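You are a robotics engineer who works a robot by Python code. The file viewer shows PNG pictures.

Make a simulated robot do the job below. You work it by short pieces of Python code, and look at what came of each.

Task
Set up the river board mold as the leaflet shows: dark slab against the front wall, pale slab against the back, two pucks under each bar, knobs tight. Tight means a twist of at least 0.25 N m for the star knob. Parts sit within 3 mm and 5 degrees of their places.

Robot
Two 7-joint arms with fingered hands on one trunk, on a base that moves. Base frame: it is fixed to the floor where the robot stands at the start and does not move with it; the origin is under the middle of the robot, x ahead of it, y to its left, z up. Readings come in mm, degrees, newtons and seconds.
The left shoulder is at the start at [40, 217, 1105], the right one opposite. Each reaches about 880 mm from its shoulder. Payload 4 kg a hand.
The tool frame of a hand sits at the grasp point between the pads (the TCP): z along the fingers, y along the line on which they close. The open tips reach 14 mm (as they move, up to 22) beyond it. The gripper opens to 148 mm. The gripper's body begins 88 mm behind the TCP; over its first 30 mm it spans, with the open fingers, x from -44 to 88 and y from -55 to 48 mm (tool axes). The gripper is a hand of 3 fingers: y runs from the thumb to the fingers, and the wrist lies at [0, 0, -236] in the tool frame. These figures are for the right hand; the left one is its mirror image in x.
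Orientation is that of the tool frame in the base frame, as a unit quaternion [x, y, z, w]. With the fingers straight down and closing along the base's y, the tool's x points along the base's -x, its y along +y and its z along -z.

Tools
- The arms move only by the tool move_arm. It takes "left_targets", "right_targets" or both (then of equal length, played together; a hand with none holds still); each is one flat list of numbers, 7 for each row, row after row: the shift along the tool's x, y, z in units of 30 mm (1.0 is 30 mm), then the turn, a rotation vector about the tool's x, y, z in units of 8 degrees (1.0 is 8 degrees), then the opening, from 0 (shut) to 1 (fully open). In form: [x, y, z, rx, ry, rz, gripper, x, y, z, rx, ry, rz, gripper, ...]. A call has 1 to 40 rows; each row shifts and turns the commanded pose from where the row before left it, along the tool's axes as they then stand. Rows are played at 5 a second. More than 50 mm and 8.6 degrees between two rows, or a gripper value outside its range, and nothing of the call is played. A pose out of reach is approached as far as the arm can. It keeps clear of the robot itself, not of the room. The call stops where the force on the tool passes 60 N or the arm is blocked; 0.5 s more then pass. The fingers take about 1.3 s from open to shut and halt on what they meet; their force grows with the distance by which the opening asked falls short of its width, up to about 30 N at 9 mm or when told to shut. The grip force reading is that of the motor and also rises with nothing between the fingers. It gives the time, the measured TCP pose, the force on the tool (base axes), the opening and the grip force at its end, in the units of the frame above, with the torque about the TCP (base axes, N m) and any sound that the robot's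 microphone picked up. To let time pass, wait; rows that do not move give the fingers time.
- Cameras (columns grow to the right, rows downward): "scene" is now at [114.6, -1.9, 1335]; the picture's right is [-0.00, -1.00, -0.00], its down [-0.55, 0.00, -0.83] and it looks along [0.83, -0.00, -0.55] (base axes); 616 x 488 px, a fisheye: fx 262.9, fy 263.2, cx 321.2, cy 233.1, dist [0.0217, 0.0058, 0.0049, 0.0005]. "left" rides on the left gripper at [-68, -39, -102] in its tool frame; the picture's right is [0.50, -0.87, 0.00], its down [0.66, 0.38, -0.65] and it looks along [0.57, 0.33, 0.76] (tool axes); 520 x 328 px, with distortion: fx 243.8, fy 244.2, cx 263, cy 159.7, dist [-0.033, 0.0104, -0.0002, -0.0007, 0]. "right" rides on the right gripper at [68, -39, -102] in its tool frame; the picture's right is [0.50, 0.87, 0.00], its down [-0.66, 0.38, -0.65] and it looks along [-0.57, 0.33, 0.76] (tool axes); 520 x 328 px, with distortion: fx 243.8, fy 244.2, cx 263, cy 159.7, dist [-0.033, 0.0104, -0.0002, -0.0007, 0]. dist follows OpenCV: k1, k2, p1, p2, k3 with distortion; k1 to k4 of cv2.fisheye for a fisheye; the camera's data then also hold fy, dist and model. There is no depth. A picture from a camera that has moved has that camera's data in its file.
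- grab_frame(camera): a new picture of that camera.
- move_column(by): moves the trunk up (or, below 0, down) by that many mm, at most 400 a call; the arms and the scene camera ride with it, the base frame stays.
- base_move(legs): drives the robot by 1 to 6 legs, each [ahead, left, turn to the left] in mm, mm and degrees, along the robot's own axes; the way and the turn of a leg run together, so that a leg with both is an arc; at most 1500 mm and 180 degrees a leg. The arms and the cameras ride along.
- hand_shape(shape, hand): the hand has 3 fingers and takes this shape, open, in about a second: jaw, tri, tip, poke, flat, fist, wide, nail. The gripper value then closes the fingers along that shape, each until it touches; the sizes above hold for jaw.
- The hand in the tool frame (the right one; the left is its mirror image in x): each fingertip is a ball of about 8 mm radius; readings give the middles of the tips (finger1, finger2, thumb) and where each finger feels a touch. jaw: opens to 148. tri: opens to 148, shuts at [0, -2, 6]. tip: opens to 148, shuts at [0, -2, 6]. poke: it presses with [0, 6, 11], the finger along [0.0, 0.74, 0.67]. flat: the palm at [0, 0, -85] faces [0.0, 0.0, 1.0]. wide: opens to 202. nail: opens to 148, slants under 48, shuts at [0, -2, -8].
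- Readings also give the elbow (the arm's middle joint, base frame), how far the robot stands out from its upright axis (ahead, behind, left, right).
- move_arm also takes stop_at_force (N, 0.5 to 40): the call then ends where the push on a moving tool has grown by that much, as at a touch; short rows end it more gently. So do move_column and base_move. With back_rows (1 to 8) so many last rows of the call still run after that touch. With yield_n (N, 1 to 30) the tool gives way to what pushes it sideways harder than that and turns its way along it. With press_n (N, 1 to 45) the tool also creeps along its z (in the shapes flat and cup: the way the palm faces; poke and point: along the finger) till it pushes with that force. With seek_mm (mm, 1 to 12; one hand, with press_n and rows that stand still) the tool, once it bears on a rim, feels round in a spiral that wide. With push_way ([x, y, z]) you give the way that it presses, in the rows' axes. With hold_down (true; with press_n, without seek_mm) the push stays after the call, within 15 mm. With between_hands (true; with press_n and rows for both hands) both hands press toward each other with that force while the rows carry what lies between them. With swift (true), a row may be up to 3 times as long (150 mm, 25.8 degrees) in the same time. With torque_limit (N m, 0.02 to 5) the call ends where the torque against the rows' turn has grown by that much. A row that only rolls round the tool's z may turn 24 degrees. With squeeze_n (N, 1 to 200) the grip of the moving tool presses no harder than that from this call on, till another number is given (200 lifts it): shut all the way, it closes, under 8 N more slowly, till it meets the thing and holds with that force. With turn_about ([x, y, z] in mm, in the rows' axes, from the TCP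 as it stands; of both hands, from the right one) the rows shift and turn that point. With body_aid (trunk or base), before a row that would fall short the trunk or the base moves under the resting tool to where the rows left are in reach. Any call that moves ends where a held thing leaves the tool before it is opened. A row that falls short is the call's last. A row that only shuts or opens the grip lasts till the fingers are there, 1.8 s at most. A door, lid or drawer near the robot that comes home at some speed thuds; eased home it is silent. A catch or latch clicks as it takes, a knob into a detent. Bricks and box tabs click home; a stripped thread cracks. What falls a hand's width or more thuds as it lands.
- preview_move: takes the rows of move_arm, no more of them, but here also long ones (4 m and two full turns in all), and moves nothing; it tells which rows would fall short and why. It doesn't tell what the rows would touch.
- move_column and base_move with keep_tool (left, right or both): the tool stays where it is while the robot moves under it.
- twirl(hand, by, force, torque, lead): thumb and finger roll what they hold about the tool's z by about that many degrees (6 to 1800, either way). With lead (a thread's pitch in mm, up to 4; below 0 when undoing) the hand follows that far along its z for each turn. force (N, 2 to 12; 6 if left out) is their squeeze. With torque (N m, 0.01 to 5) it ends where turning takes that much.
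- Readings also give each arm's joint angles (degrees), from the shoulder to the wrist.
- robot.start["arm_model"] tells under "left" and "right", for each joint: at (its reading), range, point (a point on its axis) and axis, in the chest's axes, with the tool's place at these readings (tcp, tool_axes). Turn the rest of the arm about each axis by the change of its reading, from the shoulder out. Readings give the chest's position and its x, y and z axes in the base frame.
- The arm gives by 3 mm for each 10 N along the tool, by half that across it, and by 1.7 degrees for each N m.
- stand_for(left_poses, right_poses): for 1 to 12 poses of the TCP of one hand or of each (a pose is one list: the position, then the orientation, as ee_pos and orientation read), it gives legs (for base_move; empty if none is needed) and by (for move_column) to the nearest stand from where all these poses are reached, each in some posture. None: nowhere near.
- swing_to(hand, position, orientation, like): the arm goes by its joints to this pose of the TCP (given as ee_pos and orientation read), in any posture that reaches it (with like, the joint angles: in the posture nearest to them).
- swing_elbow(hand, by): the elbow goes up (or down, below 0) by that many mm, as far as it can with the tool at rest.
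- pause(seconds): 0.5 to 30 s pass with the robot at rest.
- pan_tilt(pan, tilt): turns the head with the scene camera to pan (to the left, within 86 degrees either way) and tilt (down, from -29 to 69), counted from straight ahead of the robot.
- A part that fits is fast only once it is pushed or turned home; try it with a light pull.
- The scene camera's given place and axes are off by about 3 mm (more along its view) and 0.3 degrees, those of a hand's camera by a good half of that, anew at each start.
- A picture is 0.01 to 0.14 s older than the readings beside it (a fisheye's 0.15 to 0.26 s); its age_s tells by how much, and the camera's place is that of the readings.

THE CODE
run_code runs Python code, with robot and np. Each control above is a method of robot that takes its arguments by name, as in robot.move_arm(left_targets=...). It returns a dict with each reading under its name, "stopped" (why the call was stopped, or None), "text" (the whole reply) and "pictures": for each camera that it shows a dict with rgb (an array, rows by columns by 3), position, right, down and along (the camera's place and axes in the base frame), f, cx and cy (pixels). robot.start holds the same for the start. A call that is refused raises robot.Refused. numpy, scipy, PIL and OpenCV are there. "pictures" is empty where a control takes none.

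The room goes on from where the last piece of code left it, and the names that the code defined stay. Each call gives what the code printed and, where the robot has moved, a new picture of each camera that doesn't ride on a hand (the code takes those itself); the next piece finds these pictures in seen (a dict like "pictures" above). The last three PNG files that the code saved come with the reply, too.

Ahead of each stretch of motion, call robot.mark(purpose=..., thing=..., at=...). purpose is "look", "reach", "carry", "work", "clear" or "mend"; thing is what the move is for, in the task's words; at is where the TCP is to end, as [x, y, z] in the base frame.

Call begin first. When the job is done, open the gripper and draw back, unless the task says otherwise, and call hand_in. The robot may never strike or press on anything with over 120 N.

Request:
begin()

```text
The code runs in /workdir/runs/start0.
t: 0.0
left_ee_pos: [588.5, 210.4, 1037.0]
left_orientation: [0.0, 1.0, 0.001, -0.001]
left_wrist_force: [0.1, 0.0, -0.3]
left_moment: [-0.01, -0.01, 0.02]
left_opening: 147.6
left_grip_force: 0.1
left_shape: jaw
left_fingertips: [[-70.6, 40.9, 6.0], [71.1, 40.5, 5.9], [-0.3, -82.1, 5.7]]
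left_joint angles: [112.3, 28.1, -100.0, 67.6, -113.8, 121.2, -92.5]
left_elbow: [352.7, 362.1, 1227.4]
right_ee_pos: [410.6, -560.8, 1007.0]
right_orientation: [0.0, 1.0, 0.001, 0.0]
right_wrist_force: [0.5, -0.1, 0.3]
right_moment: [0.02, 0.0, 0.0]
right_opening: 147.9
right_grip_force: 0.2
right_shape: jaw
right_fingertips: [[71.2, 40.8, 6.1], [-70.9, 41.0, 6.2], [0.0, -81.6, 6.1]]
right_joint angles: [-21.2, 115.1, 17.9, 84.4, -99.6, 105.5, 59.0]
right_elbow: [127.7, -543.4, 1247.1]
trunk travel left (down, up): [-275.0, 231.0]
robot x, y, heading: [2.4, 0.4, -0.0]
stands out: [683.0, 276.0, 435.0, 652.0]
chest position: [3.2, -1.3, 1104.1]
chest axes: [[1.0, 0.0, -0.0042], [0.0, 1.0, 0.0013], [0.0042, -0.0013, 1.0]]
head pan, tilt: [-0.1, 33.3]
at 0 s; pictures: scene
```

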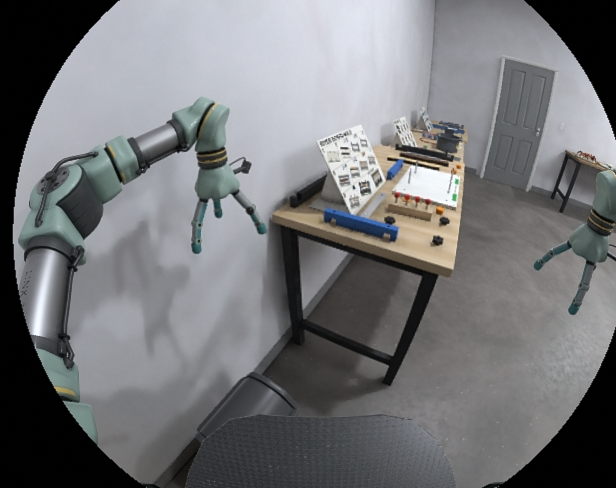

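```python
import numpy as np, cv2, os, json
from PIL import Image
print(robot.start.keys())
p=robot.start['pictures']['scene']
print({k:(v if k!='rgb' else v.shape) for k,v in p.items()})
def save(img,name,box=None,s=3):
    if box is not None:
        img=img[box[1]:box[3],box[0]:box[2]]
    im=cv2.resize(img,None,fx=s,fy=s,interpolation=cv2.INTER_CUBIC)
    Image.fromarray(im).save(name)
save(p['rgb'],'a.png',(260,90,490,300),5)
print(robot.start['arm_model'])
print(os.listdir('.'))
print([m for m in dir(robot) if not m.startswith('_')])
```

```text
dict_keys(['stopped', 'text', 't', 'left_ee_pos', 'left_orientation', 'left_wrist_force', 'left_moment', 'left_opening', 'left_grip_force', 'left_shape', 'left_fingertips', 'left_joint angles', 'left_elbow', 'right_ee_pos', 'right_orientation', 'right_wrist_force', 'right_moment', 'right_opening', 'right_grip_force', 'right_shape', 'right_fingertips', 'right_joint angles', 'right_elbow', 'trunk travel left (down, up)', 'robot x, y, heading', 'stands out', 'chest position', 'chest axes', 'head pan, tilt', 'pictures', 'arm_model'])
{'position': array([ 114.6,   -1.9, 1335. ]), 'right': array([-0.0013, -1.    , -0.0013]), 'down': array([-0.5518,  0.0018, -0.834 ]), 'along': array([ 8.340e-01, -4.000e-04, -5.518e-01]), 'f': 262.9, 'cx': 321.2, 'cy': 233.1, 'fy': 263.2, 'dist': array([0.0217, 0.0058, 0.0049, 0.0005]), 'model': 'fisheye', 'age_s': 0.184, 'rgb': (488, 616, 3)}
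{'left': {'at': [112.27, 28.13, -100.04, 67.64, -113.83, 121.17, -92.54], 'range': [[-66.0, 170.0], [-23.0, 147.0], [-147.0, 147.0], [2.0, 144.0], [-164.0, 164.0], [-164.0, 164.0], [-172.0, 172.0]], 'point': [[35.4, 147.9, 0.8], [35.4, 218.0, 0.7], [124.6, 269.7, 37.6], [347.8, 364.3, 124.3], [433.1, 331.9, 146.3], [578.2, 214.1, 173.6], [578.6, 214.0, 118.6]], 'axis': [[0.0, -1.0, 0.0013], [-0.3828, 0.0012, 0.9238], [-0.8147, -0.4719, -0.337], [0.301, 0.1525, -0.9413], [-0.7682, 0.6236, -0.1447], [-0.042, 0.8659, 0.4985], [-0.0074, 0.0016, 1.0]], 'slides': [False, False, False, False, False, False, False], 'tcp': [580.0, 213.7, -62.0], 'tool_axes': [[-1.0, 0.0, -0.0074], [0.0, 1.0, -0.0016], [0.0074, -0.0016, -1.0]]}, 'right': {'at': [-21.19, 115.12, 17.87, 84.36, -99.63, 105.53, 59.02], 'range': [[-66.0, 170.0], [-23.0, 147.0], [-147.0, 147.0], [2.0, 144.0], [-164.0, 164.0], [-164.0, 164.0], [-172.0, 172.0]], 'point': [[35.4, -144.9, 1.2], [35.4, -215.1, 1.3], [52.0, -314.2, 44.8], [120.5, -541.7, 144.1], [210.9, -565.5, 152.5], [399.4, -557.9, 144.7], [399.9, -558.0, 89.7]], 'axis': [[0.0, -1.0, 0.0013], [-0.9339, 0.0005, 0.3575], [0.1518, -0.9049, 0.3977], [0.0215, 0.4053, 0.9139], [0.9983, 0.0405, -0.0415], [0.4502, 0.7413, -0.4978], [0.0079, -0.0016, -1.0]], 'slides': [False, False, False, False, False, False, False], 'tcp': [401.3, -558.3, -91.0], 'tool_axes': [[-1.0, 0.0007, -0.0079], [0.0008, 1.0, -0.0016], [0.0079, -0.0016, -1.0]]}}
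['now.json', '.link', '.new', 'a.png', '.mark', '.shown', 'printed.txt', 'pics']
['Refused', 'start']
at 0 s; pictures: a.png
```

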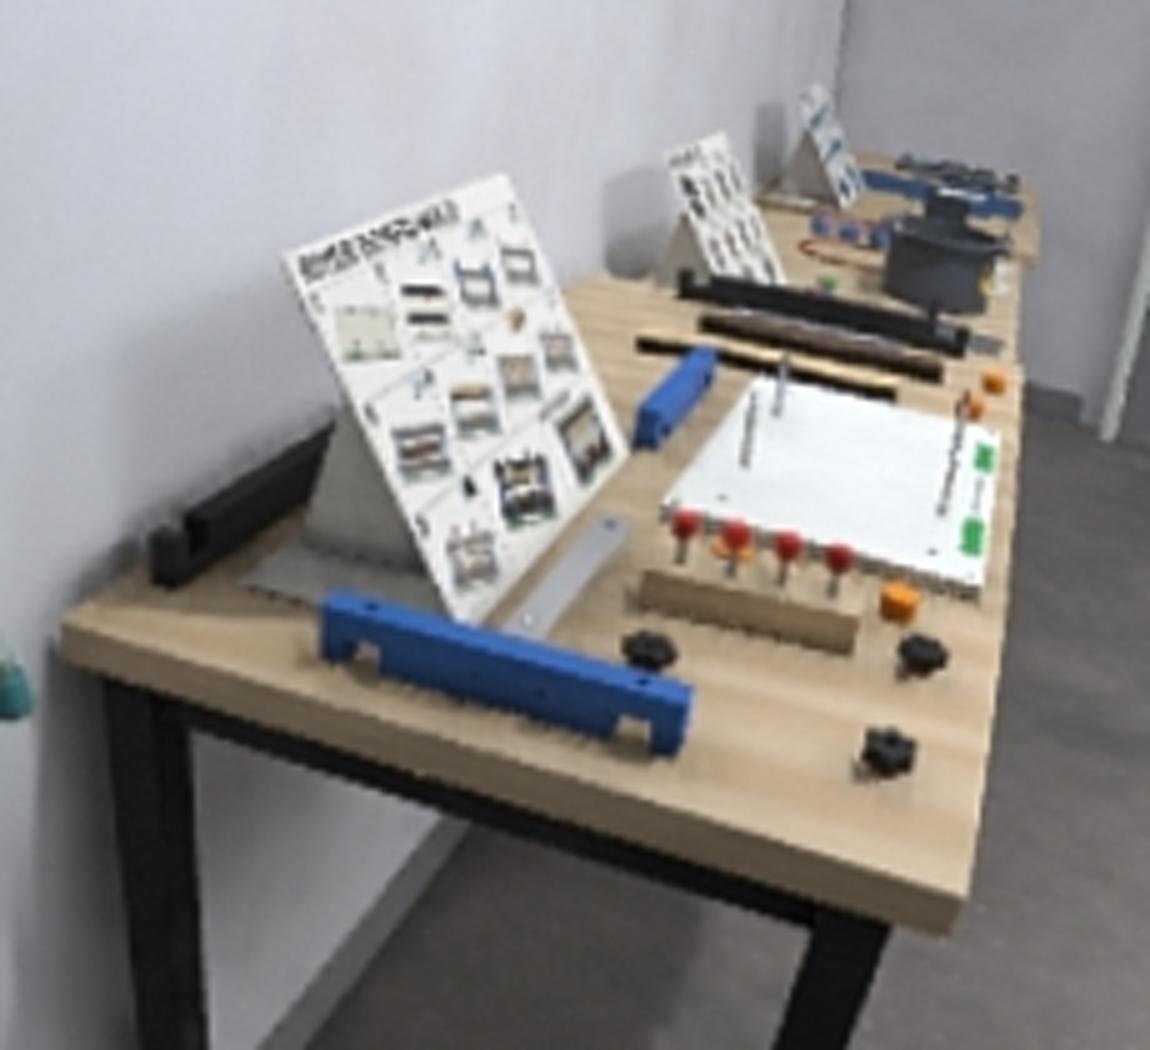

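```python
from scipy.spatial.transform import Rotation as Rot
def Kmat(p): return np.array([[p['f'],0,p['cx']],[0,p.get('fy',p['f']),p['cy']],[0,0,1.]])
def Rcam(p): return np.array([p['right'],p['down'],p['along']]).T
def rays(p,uv):
    uv=np.array(uv,float).reshape(-1,1,2)
    if p.get('model')=='fisheye':
        x=(uv[:,0,0]-p['cx'])/p['f']; y=(uv[:,0,1]-p['cy'])/p['fy']
        td=np.hypot(x,y); k=p['dist']; t=td.copy()
        for _ in range(20):
            f=t*(1+k[0]*t**2+k[1]*t**4+k[2]*t**6+k[3]*t**8)-td
            df=1+3*k[0]*t**2+5*k[1]*t**4+7*k[2]*t**6+9*k[3]*t**8
            t-=f/df
        s=np.sin(t)/np.maximum(td,1e-9)
        d=np.stack([x*s,y*s,np.cos(t)],1)
    else:
        n=cv2.undistortPoints(uv,Kmat(p),np.array(p.get('dist',np.zeros(5)),float))[:,0]
        d=np.c_[n,np.ones(len(n))]; d/=np.linalg.norm(d,axis=1)[:,None]
    return d@Rcam(p).T
def proj(p,P):
    P=np.array(P,float).reshape(-1,3)
    c=(P-np.array(p['position']))@Rcam(p)
    if p.get('model')=='fisheye':
        r=np.hypot(c[:,0],c[:,1]); t=np.arctan2(r,c[:,2]); k=p['dist']
        td=t*(1+k[0]*t**2+k[1]*t**4+k[2]*t**6+k[3]*t**8)
        s=td/np.maximum(r,1e-9)
        return np.stack([p['cx']+p['f']*c[:,0]*s,p['cy']+p['fy']*c[:,1]*s],1)
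    k=p['dist']; z=np.maximum(c[:,2],1e-3); x=c[:,0]/z; y=c[:,1]/z; r2=x*x+y*y
    rad=1+k[0]*r2+k[1]*r2**2+k[4]*r2**3
    xd=x*rad+2*k[2]*x*y+k[3]*(r2+2*x*x); yd=y*rad+k[2]*(r2+2*y*y)+2*k[3]*x*y
    out=np.stack([p['cx']+p['f']*xd,p['cy']+p['fy']*yd],1)
    out[(c[:,2]<1)|(r2>3)]=-1e4
    return out
def onz(p,uv,z):
    d=rays(p,uv); o=np.array(p['position'],float)
    t=(np.array(z)-o[2])/d[:,2]
    return o+d*t[:,None]
np.set_printoptions(precision=1,suppress=True,linewidth=160)
p0=p
print('floor leg R',onz(p,[(388,384)],0),'leg L',onz(p,[(297,346)],0))
for z in (750,800,850,900):
    print(z,onz(p,[(272.5,214.5),(453.5,269),(464,163),(376,146)],z))
print('wall foot',onz(p,[(175,478),(300,338),(350,265)],0))
for c in ('left','right'):
    r=robot.grab_frame(camera=c)
    q=r['pictures'][c]
    save(q['rgb'],c+'.png',None,2)
    print({k:(v if k!='rgb' else v.shape) for k,v in q.items()})
save(p['rgb'],'a.png',None,2)
```

```text
floor leg R [[ 689.2 -353.6    0. ]] leg L [[948.3 139.    0. ]]
750 [[ 1153.7   220.5   750. ]
 [  763.6  -477.5   750. ]
 [ 2053.1 -1194.5   750. ]
 [ 2402.5  -492.6   750. ]]
800 [[ 1064.9   201.5   800. ]
 [  708.2  -436.9   800. ]
 [ 1887.4 -1092.6   800. ]
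 [ 2207.   -450.7   800. ]]
850 [[ 976.1  182.5  850. ]
 [ 652.7 -396.2  850. ]
 [1721.7 -990.6  850. ]
 [2011.4 -408.7  850. ]]
900 [[ 887.3  163.5  900. ]
 [ 597.2 -355.6  900. ]
 [1556.  -888.7  900. ]
 [1815.9 -366.8  900. ]]
wall foot [[ 129.3  661.1    0. ]
 [1005.6  124.5    0. ]
 [1679.4 -227.8   -0. ]]
{'position': array([ 655.7,  172.3, 1137.7]), 'right': array([-0.5, -0.9, -0. ]), 'down': array([-0.7,  0.4,  0.7]), 'along': array([-0.6,  0.3, -0.8]), 'f': 243.8, 'cx': 263.0, 'cy': 159.7, 'fy': 244.2, 'dist': array([-0.,  0., -0., -0.,  0.]), 'model': 'radial', 'age_s': 0.037, 'rgb': (328, 520, 3)}
{'position': array([ 340.3, -599.3, 1111.1]), 'right': array([-0.5,  0.9,  0. ]), 'down': array([0.7, 0.4, 0.7]), 'along': array([ 0.6,  0.3, -0.8]), 'f': 243.8, 'cx': 263.0, 'cy': 159.7, 'fy': 244.2, 'dist': array([-0.,  0., -0., -0.,  0.]), 'model': 'radial', 'age_s': 0.029, 'rgb': (328, 520, 3)}
at 0 s; pictures: left.png, right.png, a.png
```

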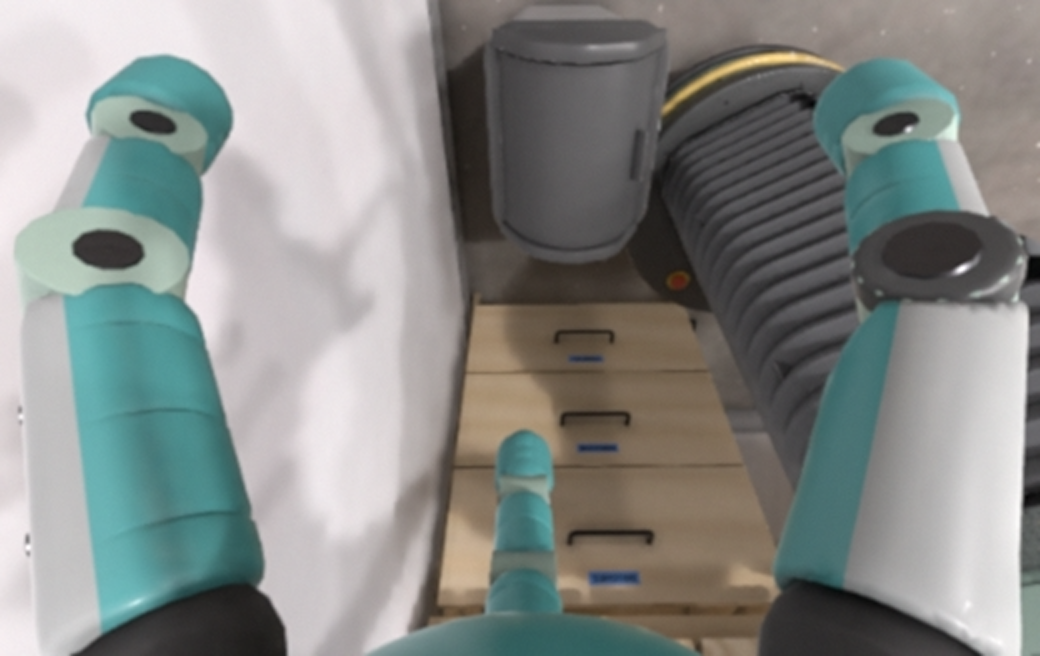

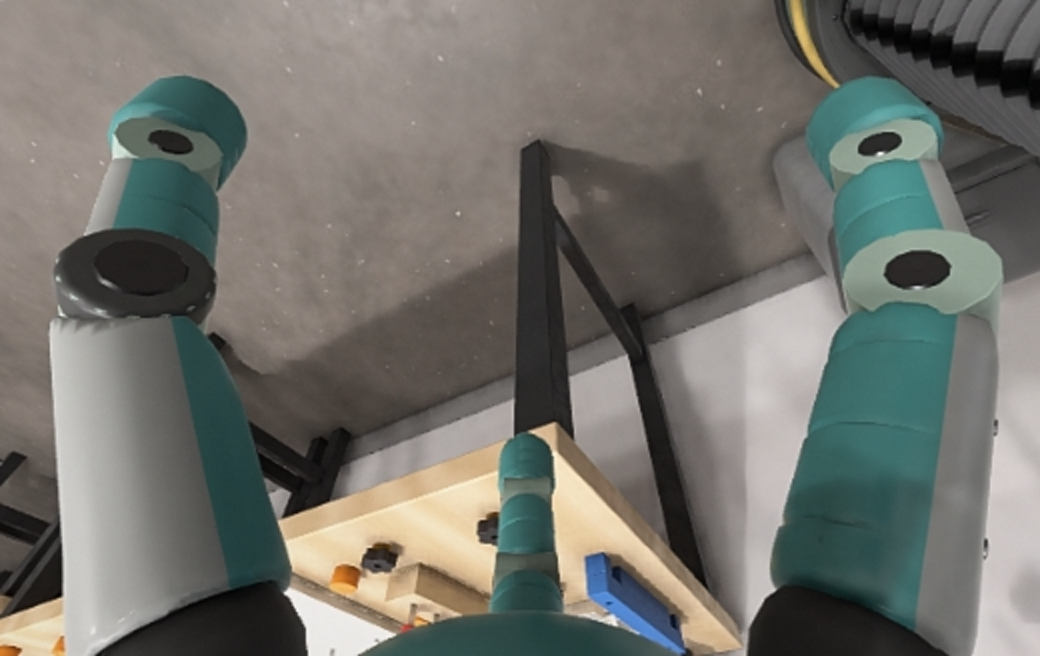

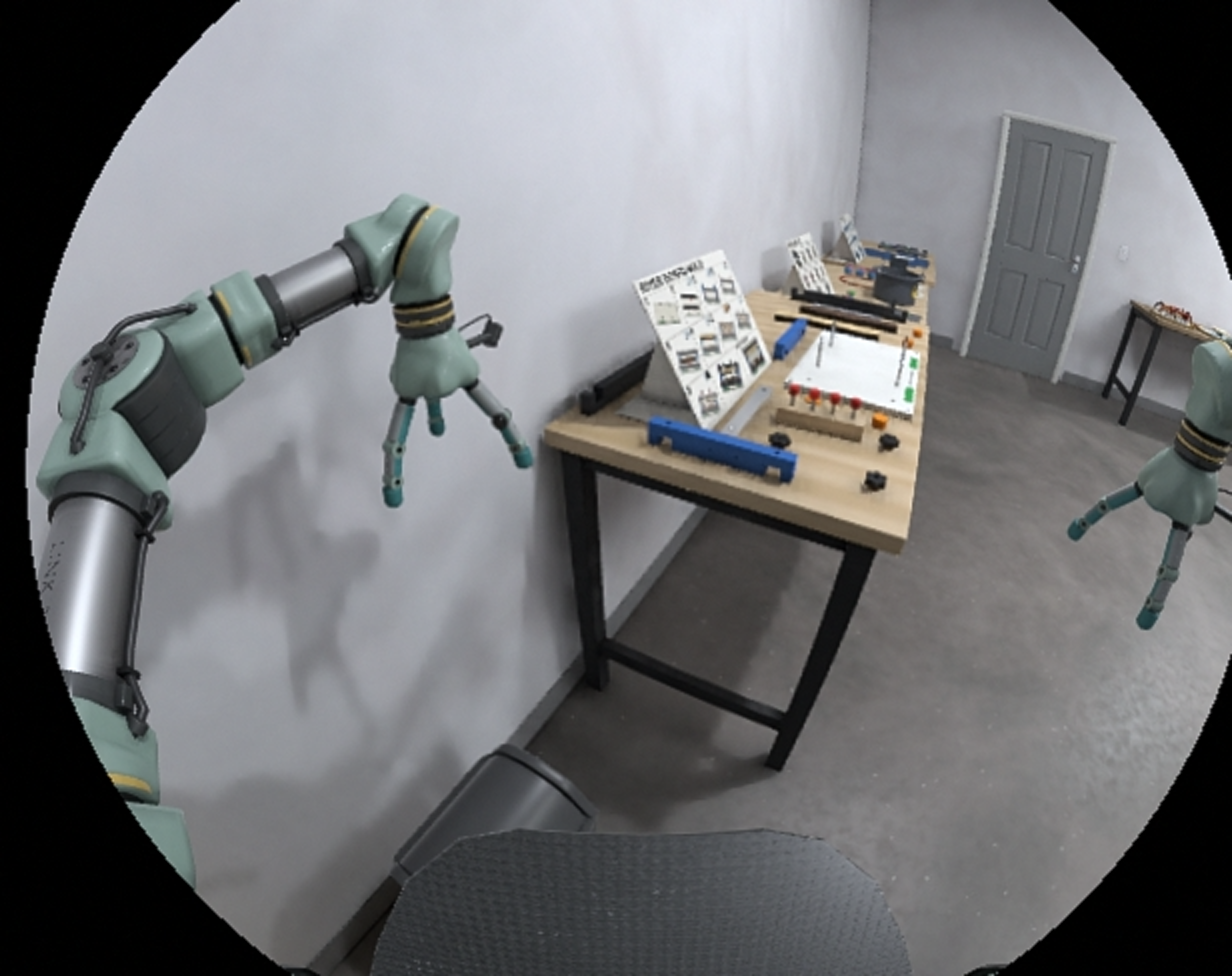

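```python
def tri(obs):
    A=np.zeros((3,3)); b=np.zeros(3)
    for p,uv in obs:
        d=rays(p,[uv])[0]; M=np.eye(3)-np.outer(d,d); A+=M; b+=M@np.array(p['position'],float)
    X=np.linalg.solve(A,b)
    return X,[np.round(proj(p,X)[0]-np.array(uv),1) for p,uv in obs]
pr0=q
print(tri([(p0,(449,273)),(pr0,(277.5,211))]))
print(tri([(p0,(444.5,220)),(pr0,(190,280))]))
print(tri([(p0,(440,210)),(pr0,(172,290))]))
robot.mark(purpose='look',thing='way to the bench front',at=[410,-560,1007])
r=robot.pan_tilt(pan=-55,tilt=38)
print(r['text'])
```

```text
(array([ 653.9, -388.3,  828.2]), [array([0. , 1.3]), array([-0.7,  2. ])])
(array([ 902.5, -462.4,  874.8]), [array([ 0.2, -0.8]), array([ 0.7, -1.4])])
(array([ 987.7, -479.8,  871.3]), [array([ 0.2, -0.8]), array([ 0.7, -1.5])])
t: 1.6
left_ee_pos: [588.3, 210.4, 1036.9]
left_orientation: [0.0, 1.0, 0.001, -0.001]
left_wrist_force: [-0.4, 0.4, 0.3]
left_moment: [-0.01, -0.05, -0.01]
left_opening: 147.6
left_grip_force: 0.0
left_shape: jaw
left_fingertips: [[-70.6, 40.9, 6.0], [71.1, 40.5, 5.9], [-0.3, -82.1, 5.7]]
left_joint angles: [112.3, 28.1, -100.1, 67.6, -113.8, 121.2, -92.6]
left_elbow: [356.1, 364.1, 1228.6]
right_ee_pos: [411.1, -560.9, 1007.2]
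right_orientation: [0.0, 1.0, 0.001, -0.001]
right_wrist_force: [-0.1, 0.0, 0.3]
right_moment: [0.0, -0.03, -0.01]
right_opening: 147.9
right_grip_force: 0.1
right_shape: jaw
right_fingertips: [[71.2, 40.8, 6.1], [-70.9, 41.0, 6.2], [0.0, -81.6, 6.1]]
right_joint angles: [-21.4, 115.2, 18.0, 84.1, -99.5, 105.6, 58.9]
right_elbow: [129.4, -545.1, 1249.2]
trunk travel left (down, up): [-275.0, 231.0]
robot x, y, heading: [2.4, 0.4, -0.0]
stands out: [683.0, 276.0, 435.0, 652.0]
chest position: [3.2, -1.3, 1104.1]
chest axes: [[1.0, 0.0, -0.0042], [0.0, 1.0, 0.0014], [0.0042, -0.0014, 1.0]]
head pan, tilt: [-55.0, 38.0]
at 2 s; pictures: scene
```

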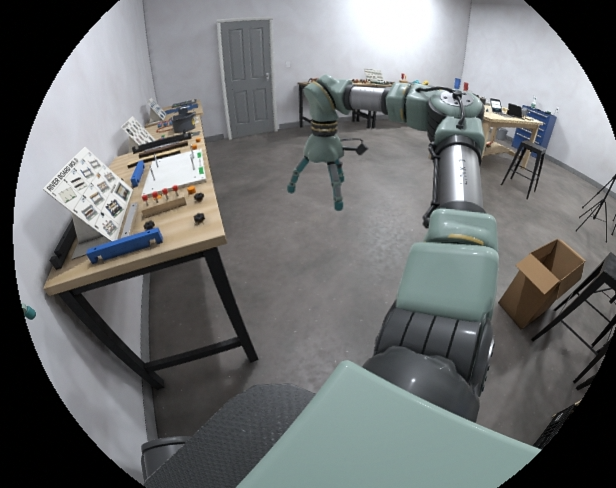

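```python
p1=seen['scene']
save(p1['rgb'],'a.png',(30,120,250,310),5)
Z=857
c=onz(p0,[(272.5,214.5),(453.5,269),(464,163),(376,146)],Z); print(c)
ex=c[2]-c[1]; ex/=np.linalg.norm(ex); print(np.degrees(np.arctan2(ex[1],ex[0])))
ey=np.array([-ex[1],ex[0],0]); O=c[1]
def T0(P): P=np.array(P).reshape(-1,3)-O; return np.stack([P@ex,P@ey,P[:,2]],1)
def uv5(u,v): return (260+u/5,90+v/5)
items={'leafBL':(455,625,0),'leafBR':(630,450,0),'blackA':(160,585,0),'blackA2':(330,470,0),'blue1a':(325,655,0),'blue1b':(685,757,0),'knob1':(650,655,20),'knob2':(922,658,20),'knob3':(888,753,20),'puck':(900,600,15),'moldFL':(982,582,15),'moldFR':(1000,432,15),'moldBL':(662,508,15),'moldBR':(762,378,15),'blue2a':(645,450,0),'blue2b':(712,385,0),'pale a':(640,348,0),'pale b':(897,398,0),'dark a':(702,332,0),'dark b':(942,380,0),'black2a':(682,297,0),'black2b':(965,357,0)}
for k,(u,v,h) in items.items(): print(k,T0(onz(p0,[uv5(u,v)],Z+h))[0])
print('corners',T0(c))
print('robot',T0([0,0,0]),T0([588,210,1037]),T0([411,-561,1007]))
print('box etc',T0(onz(p1,[(522,328),(500,303),(532,340),(575,385),(528,197)],0)))
```

```text
[[ 963.7  179.8  857. ]
 [ 644.9 -390.5  857. ]
 [1698.5 -976.4  857. ]
 [1984.1 -402.9  857. ]]
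-29.07622934883118
leafBL [138.5 395.    0. ]
leafBR [551.8 382.4   0. ]
blackA [ 85.6 622.2   0. ]
blackA2 [352.3 613.9   0. ]
blue1a [ 53.6 458.6   0. ]
blue1b [ 54.9 195.3   0. ]
knob1 [134.8 245.7  20. ]
knob2 [236.3  61.4  20. ]
knob3 [95.3 69.4 20. ]
puck [333.4  88.4  15. ]
moldFL [410.3  23.8  15. ]
moldFR [832.3  22.3  15. ]
moldBL [396.1 308.6  15. ]
moldBR [827.5 303.2  15. ]
blue2a [560.6 369.2   0. ]
blue2b [808.7 357.3   0. ]
pale a [896.6 469.9   0. ]
pale b [915.7 149.    0. ]
dark a [1020.7  419.5    0. ]
dark b [1038.   101.3    0. ]
black2a [1181.6  486.9    0. ]
black2b [1177.8   77.8    0. ]
corners [[   1.4  653.4    0. ]
 [   0.     0.     0. ]
 [1205.5   -0.     0. ]
 [1176.4  640.     0. ]]
robot [[-753.4   27.9 -857. ]] [[-341.6  497.2  180. ]] [[-121.6 -262.7  150. ]]
box etc [[ -630.2 -1497.3  -857. ]
 [ -389.7 -1523.2  -857. ]
 [ -738.5 -1484.   -857. ]
 [-1165.7 -1485.4  -857. ]
 [  375.4 -3530.   -857. ]]
at 2 s; pictures: a.png
```

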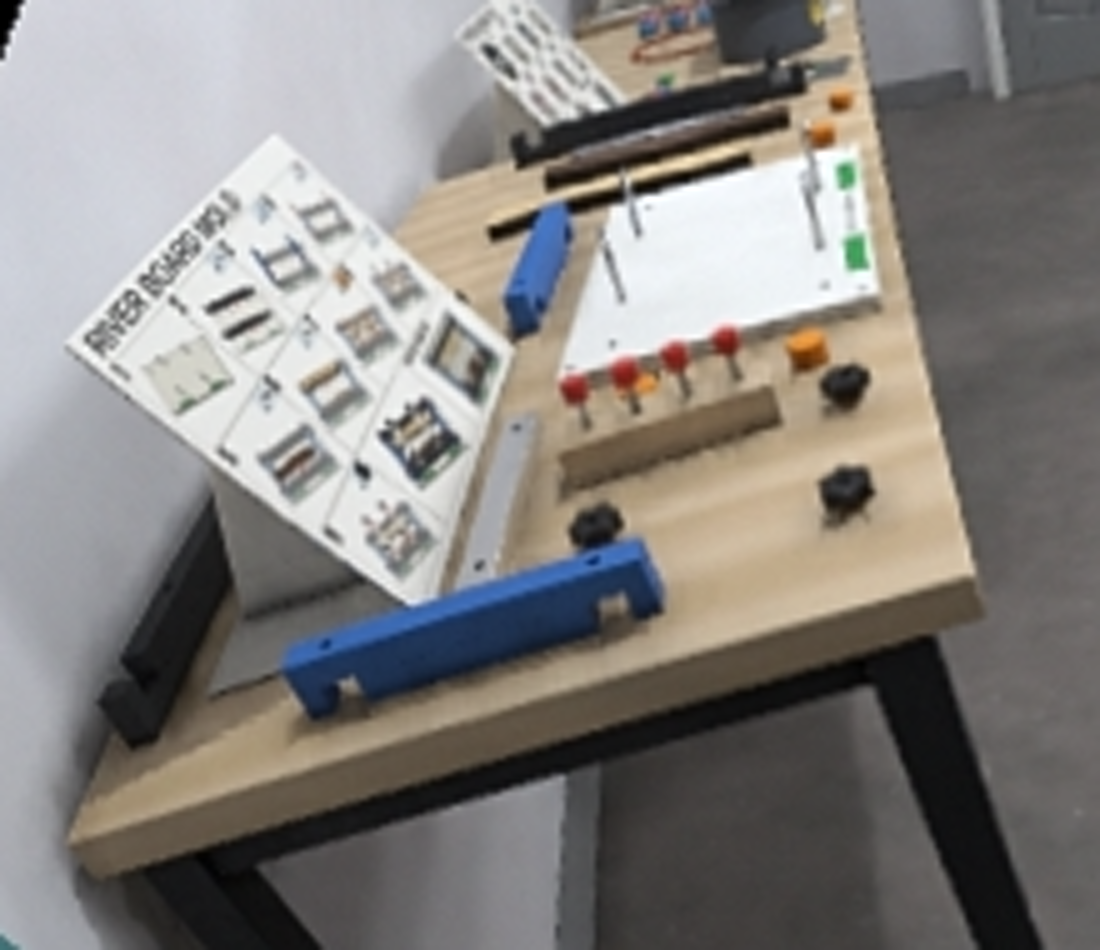

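```python
def onplane(p,uv,P0,n):
    d=rays(p,uv); o=np.array(p['position'],float); n=np.array(n,float)
    t=((np.array(P0)-o)@n)/(d@n)
    return o+d*t[:,None]
def W0(x,y,z=0): return O+ex*x+ey*y+np.array([0,0,z])
TL=onplane(p0,[uv5(283,255)],W0(138,0),ex)[0]; TR=onplane(p0,[uv5(503,175)],W0(552,0),ex)[0]
print(T0(TL),T0(TR))
BL=W0(138.5,395); BR=W0(552,382)
def rect(p,A,B,C,w,h):
    # A top-left, B top-right, C bottom-left
    u,v=np.meshgrid(np.linspace(-.03,1.03,w),np.linspace(-.03,1.03,h))
    P=A+u[...,None]*(B-A)+v[...,None]*(C-A)
    m=proj(p,P.reshape(-1,3)).reshape(h,w,2).astype(np.float32)
    return cv2.remap(p['rgb'],m[...,0],m[...,1],cv2.INTER_CUBIC)
def avg(cam,n=6):
    ps=[robot.grab_frame(camera=cam)['pictures'][cam] for _ in range(n)]
    p=dict(ps[-1]); p['rgb']=np.clip(np.mean([q['rgb'].astype(float) for q in ps],0)+.5,0,255).astype(np.uint8)
    return p
p1=avg('scene')
Image.fromarray(rect(p1,TL,TR,BL,1000,720)).save('a.png')
im=p1['rgb'][130:320,20:150].astype(float); im=(255*(im/255)**0.6).astype(np.uint8)
save(im,'b.png',None,6)
print('wall foot',T0(onz(p0,[(175,478),(300,338),(350,265)],0)))
print('bin', T0(onz(p0,[(253,373),(297,408),(198,432)],400)),T0(onz(p0,[(253,373),(297,408),(198,432)],300)))
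pl0=avg('left',2)
print('bin', T0(onz(pl0,[(245,12),(330,12),(250,118),(318,118)],400)))
```

```text
[[138.  538.7 259. ]] [[552.  534.1 255.9]]
wall foot [[-961.7  668.5 -857. ]
 [  65.   625.4 -857. ]
 [ 825.   644.9 -857. ]]
bin [[-385.8  528.  -457. ]
 [-415.8  310.2 -457. ]
 [-693.   540.8 -457. ]] [[-357.3  575.7 -557. ]
 [-390.5  334.6 -557. ]
 [-697.4  589.9 -557. ]]
bin [[-387.3  546.9 -457. ]
 [-390.   321.7 -457. ]
 [-711.3  549.9 -457. ]
 [-714.7  312.2 -457. ]]
at 2 s; pictures: a.png, b.png
```

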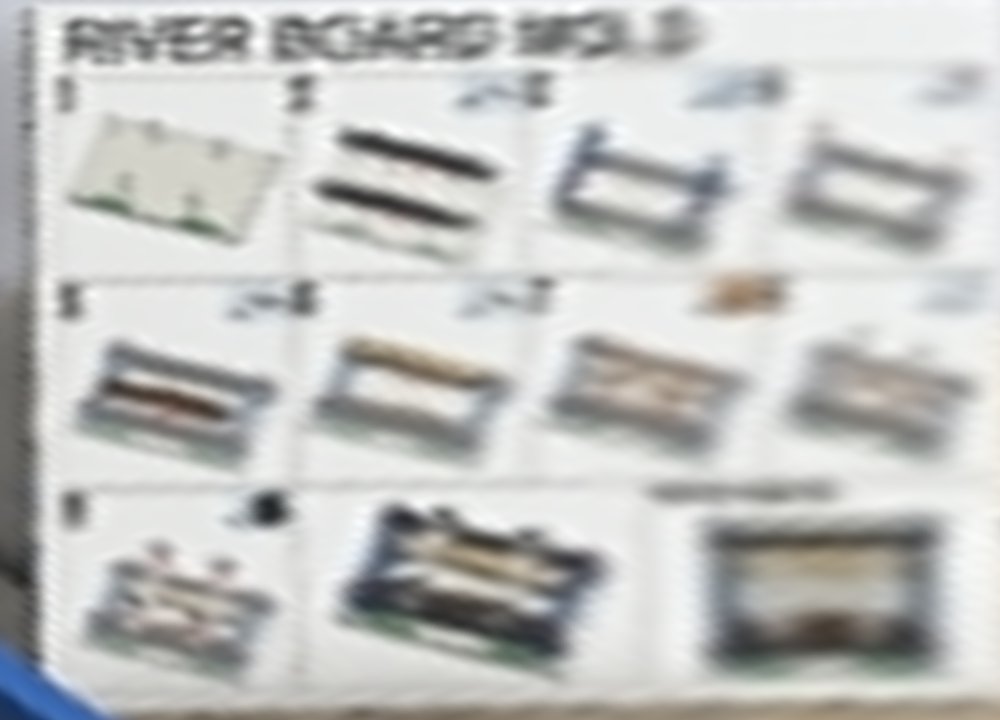

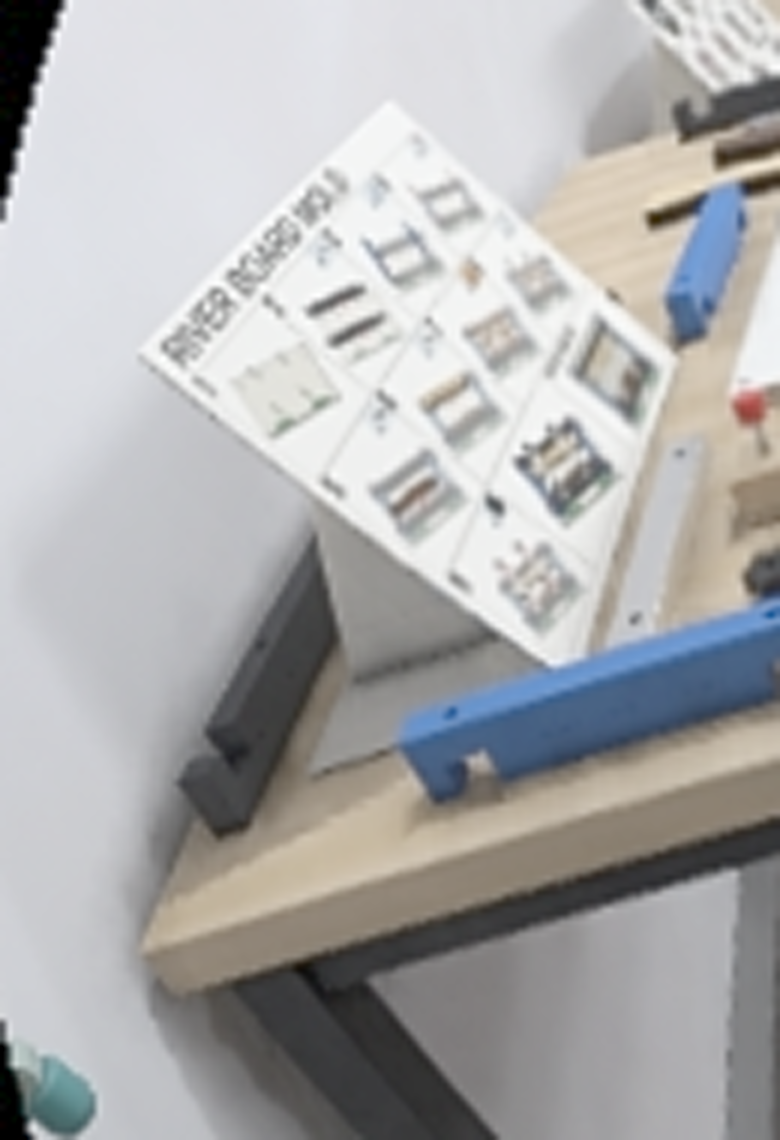

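```python
def gam(im,g=0.6): return (255*(im.astype(float)/255)**g).astype(np.uint8)
def crop(p,box,s,name=None,g=1.0,pts=None,grid=10,lines=None):
    im=p['rgb'][max(box[1],0):box[3],max(box[0],0):box[2]]
    x0=max(box[0],0); y0=max(box[1],0)
    if g!=1: im=gam(im,g)
    im=np.ascontiguousarray(cv2.resize(im,None,fx=s,fy=s,interpolation=cv2.INTER_CUBIC))
    f=lambda u,v:((u-x0+.5)*s-.5,(v-y0+.5)*s-.5)
    if grid:
        for u in range((x0//grid+1)*grid,box[2],grid):
            a=int(round(f(u,0)[0])); cv2.line(im,(a,0),(a,6),(255,255,0),1)
            if (u//grid)%2==0 or grid*s>45: cv2.putText(im,str(u),(a-12,18),0,0.4,(255,0,0),1,cv2.LINE_AA)
        for v in range((y0//grid+1)*grid,box[3],grid):
            a=int(round(f(0,v)[1])); cv2.line(im,(0,a),(6,a),(255,255,0),1)
            if (v//grid)%2==0 or grid*s>45: cv2.putText(im,str(v),(8,a+4),0,0.4,(255,0,0),1,cv2.LINE_AA)
    if pts is not None:
        for u,v in pts:
            if abs(u)<5000:
                a,b=f(u,v); cv2.circle(im,(int(a*16),int(b*16)),2*16,(255,0,255),-1,cv2.LINE_AA,4)
    if lines is not None:
        for L in lines:
            L=np.array(L)
            if np.abs(L).max()>5000: continue
            q=np.array([f(u,v) for u,v in L])
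            cv2.polylines(im,[np.round(q*16).astype(np.int32)],False,(0,255,0),1,cv2.LINE_AA,4)
    if name: Image.fromarray(im).save(name)
    return im
p1=avg('scene',10)
crop(p1,(110,120,220,190),10,'a.png',0.6)
crop(p0,(370,125,480,195),10,'b.png',0.6)
crop(p0,(150,200,400,488),4,'c.png',0.6)
```

```text
at 2 s; pictures: a.png, b.png, c.png
```

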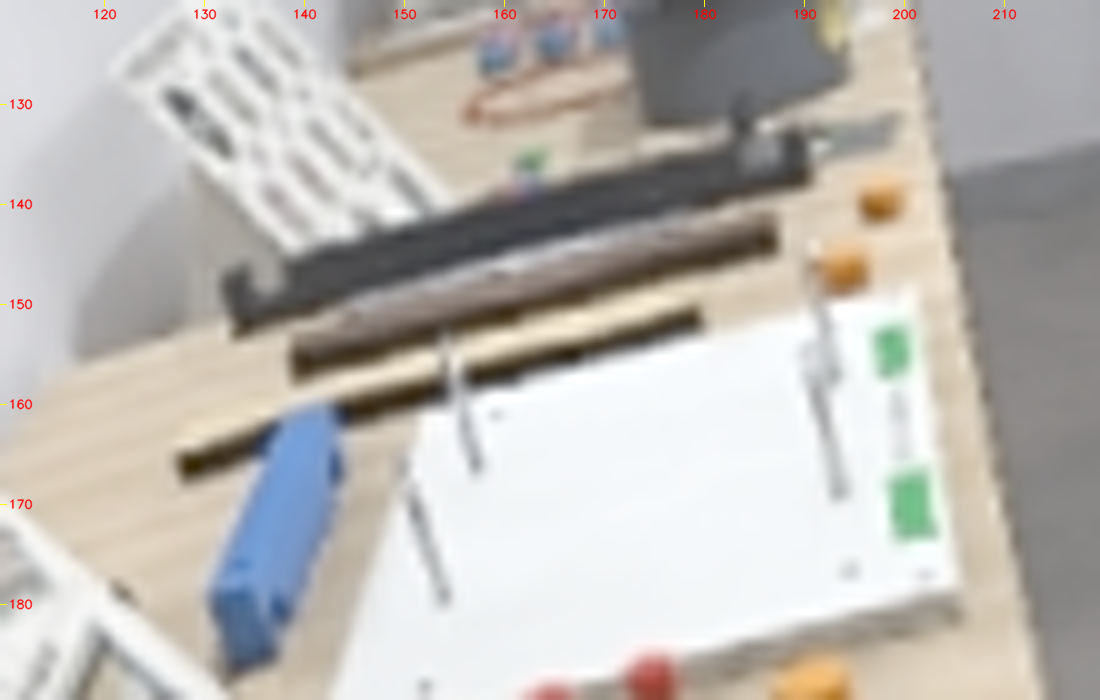

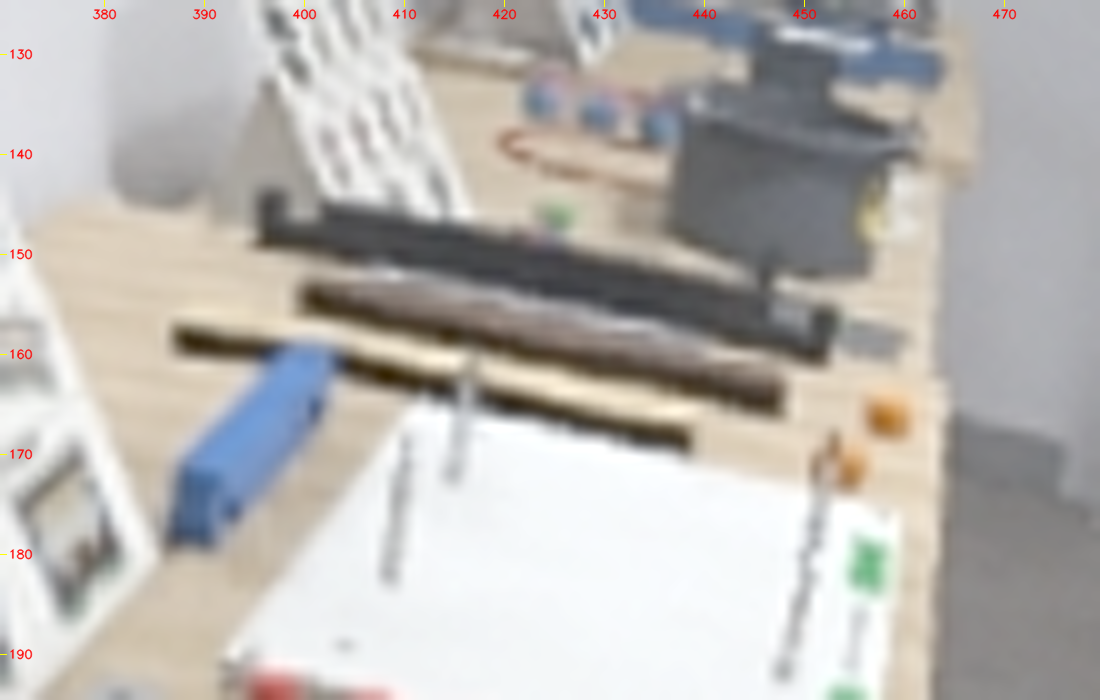

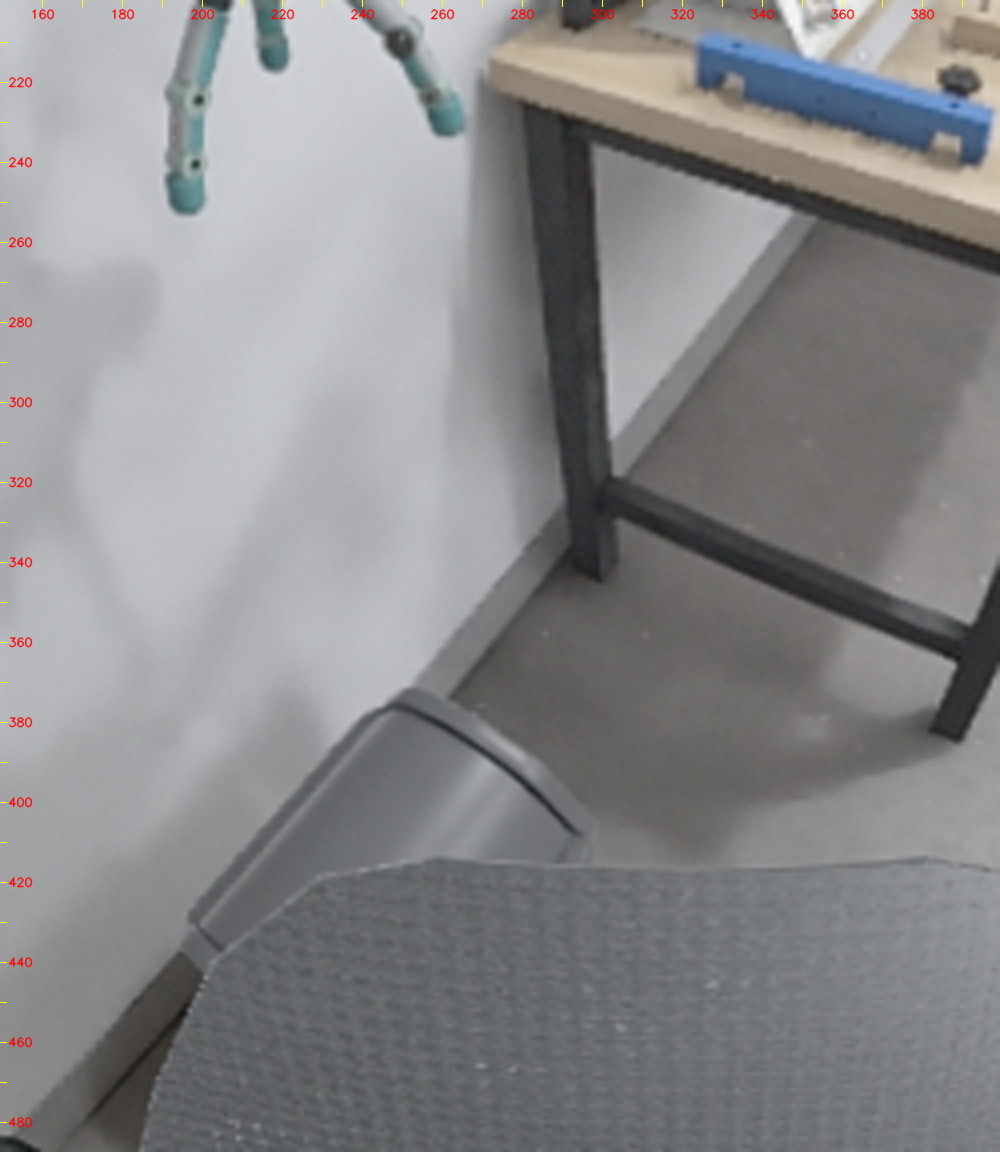

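```python
print('skirt foot',T0(onz(p0,[(262.5,373),(291,340),(307.5,318),(353,255),(173,478)],0)))
print('legs',T0(onz(p0,[(299.5,344),(389,384.5),(382,382)],0)))
crop(p1,(35,195,125,300),10,'a.png',0.6)
crop(p0,(265,160,355,230),12,'b.png',0.6)
pr0=avg('right',4)
crop(pr0,(260,190,400,328),7,'c.png',0.7)
```

```text
skirt foot [[-242.3  674.8 -857. ]
 [  25.5  663.6 -857. ]
 [ 218.9  666.  -857. ]
 [ 952.8  674.7 -857. ]
 [-968.8  675.9 -857. ]]
legs [[  27.1  605.1 -857. ]
 [  20.1   47.8 -857. ]
 [  18.9   87.9 -857. ]]
at 2 s; pictures: a.png, b.png, c.png
```

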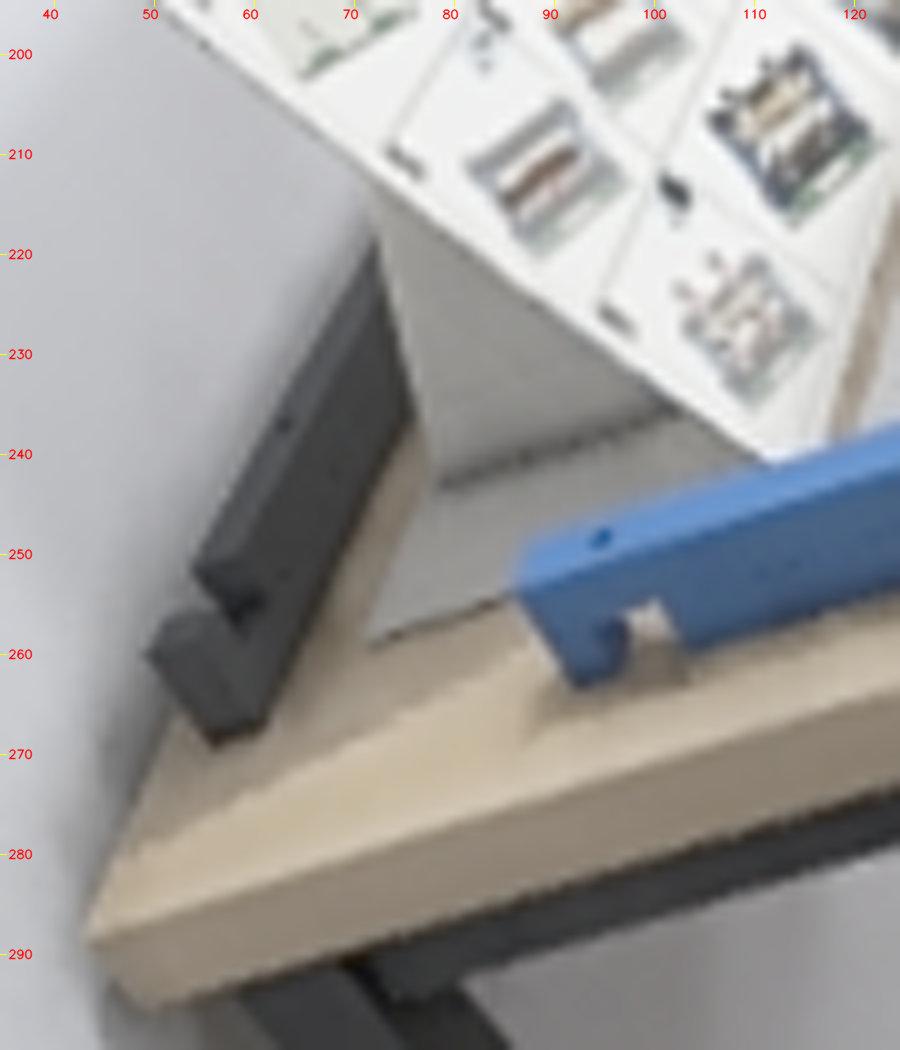

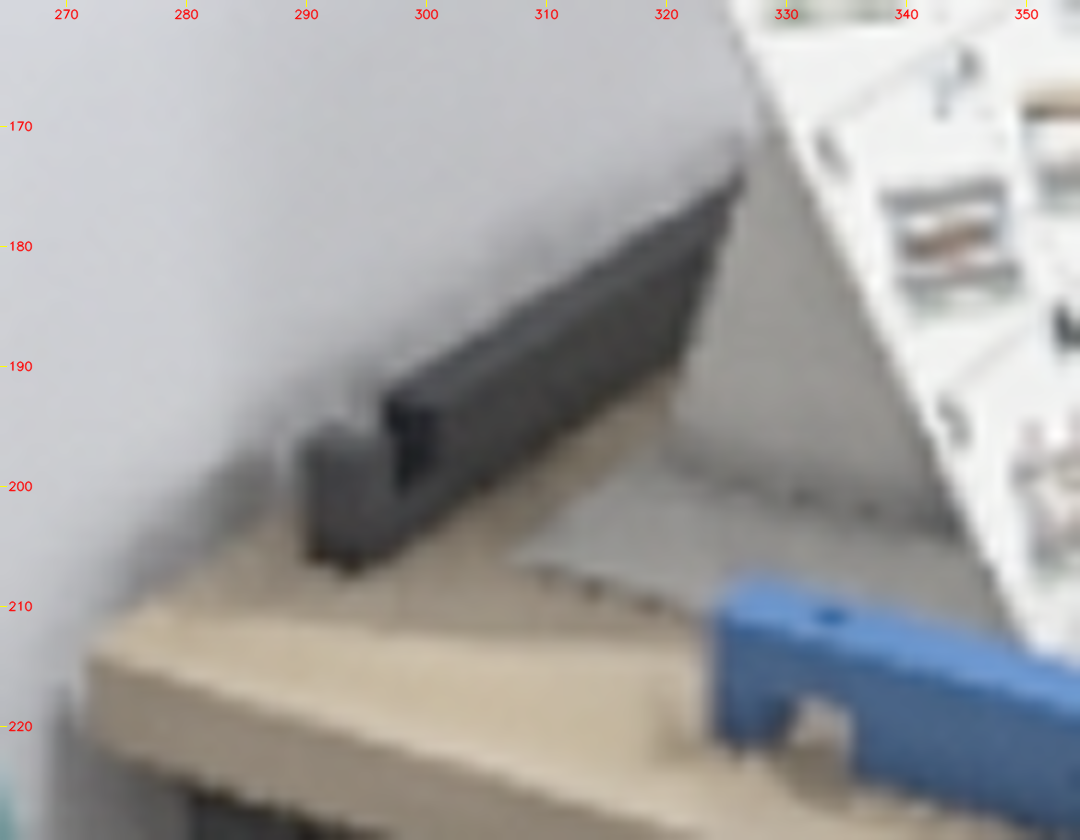

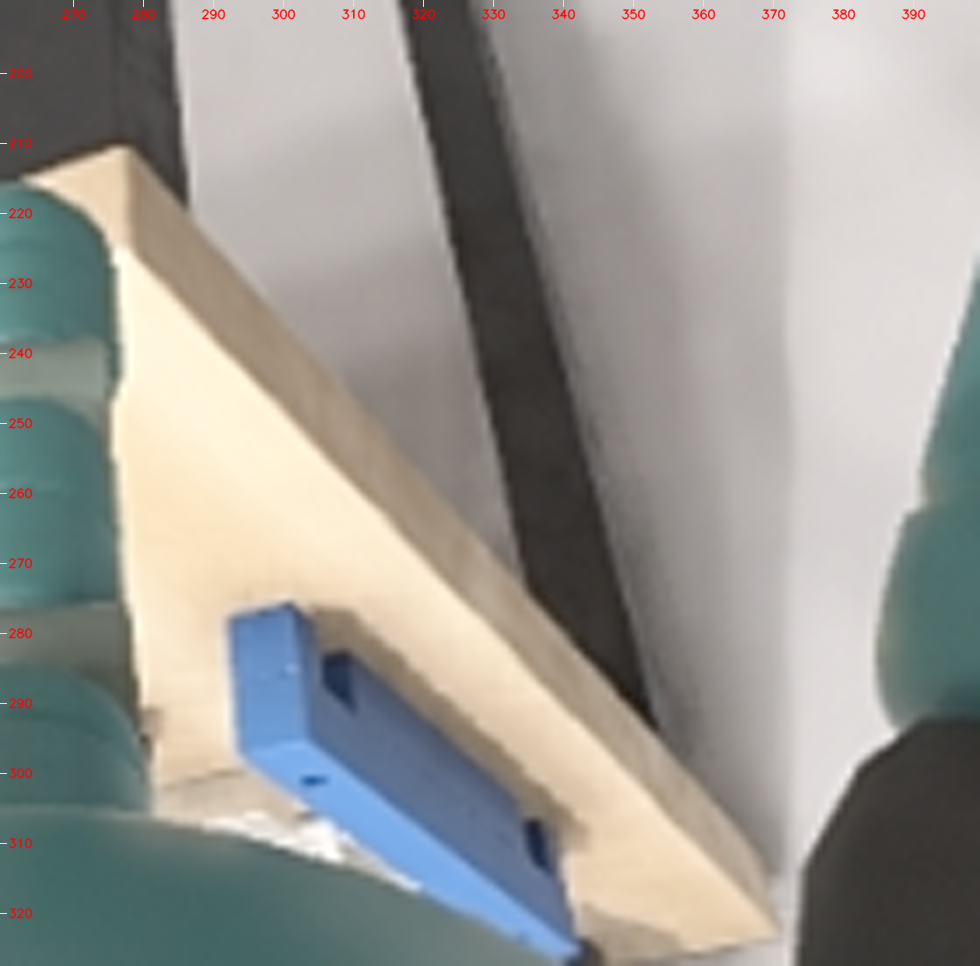

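```python
print('corner top',tri([(p0,(453.5,269)),(pr0,(277.6,225))]))
print('back corner',tri([(p0,(272,214.2)),(pr0,(370.6,322.5))]))
print('hole blue near',tri([(p0,(388.3,225.7)),(pr0,(304.4,301))]))
print('hole blue far',tri([(p0,(333.6,210.8)),(pr0,(334,323.5))]))
for Z_ in (857,):
    print('black end bottom',T0(onz(p0,[(290,206),(294.5,207.3)],Z_)),T0(onz(p1,[(56,269.2),(61,267.6)],Z_)))
    print('black front bottom far',T0(onz(p0,[(321,190)],Z_)),T0(onz(p1,[(76,236)],Z_)))
    print('stand base',T0(onz(p0,[(307,206.3),(319.5,198),(344,204)],Z_)),T0(onz(p1,[(71.5,259.2),(78.5,243.6),(102,236)],Z_)))
    for h in (44,48,52):
        print(h,'top',T0(onz(p1,[(49.4,260),(53.7,251.7),(63,237),(72,219)],Z_+h)).round().tolist())
print('rib top',T0(onplane(p1,[(71.8,213)],W0(260,0),ex)))
print('table back edge',T0(onz(p1,[(43.5,288.5),(52,267)],857)),T0(onz(p0,[(272,214),(288,202)],857)))
```

```text
corner top (array([ 646.9, -391.1,  858. ]), [array([ 0. , -0.7]), array([ 0.4, -1.1])])
back corner (array([969.2, 181.9, 858.7]), [array([ 0.2, -0.8]), array([ 0.2, -1. ])])
hole blue near (array([ 812.8, -216.5,  903.9]), [array([ 0.1, -0.8]), array([ 0.3, -1.2])])
hole blue far (array([908. , -45.4, 904.6]), [array([ 0.2, -0.7]), array([ 0.2, -1. ])])
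black end bottom [[ 88.9 634.    0. ]
 [ 88.2 612.1   0. ]] [[ 98.9 638.    0. ]
 [ 98.3 614.1   0. ]]
black front bottom far [[281. 601.   0.]] [[284.5 607.7   0. ]]
stand base [[118.4 573.4   0. ]
 [206.8 566.9   0. ]
 [206.7 454.9   0. ]] [[128.2 575.8   0. ]
 [218.4 572.8   0. ]
 [216.1 462.8   0. ]]
44 top [[97.0, 636.0, 44.0], [141.0, 635.0, 44.0], [225.0, 624.0, 44.0], [355.0, 628.0, 44.0]]
48 top [[89.0, 630.0, 48.0], [134.0, 629.0, 48.0], [216.0, 618.0, 48.0], [345.0, 623.0, 48.0]]
52 top [[82.0, 624.0, 52.0], [126.0, 623.0, 52.0], [208.0, 612.0, 52.0], [336.0, 617.0, 52.0]]
rib top [[260.  557.6 106.8]]
table back edge [[ 13.6 663.    0. ]
 [121.1 666.3   0. ]] [[  3.5 657.5   0. ]
 [114.  661.5   0. ]]
at 2 s; pictures: none, as the robot has not moved
```

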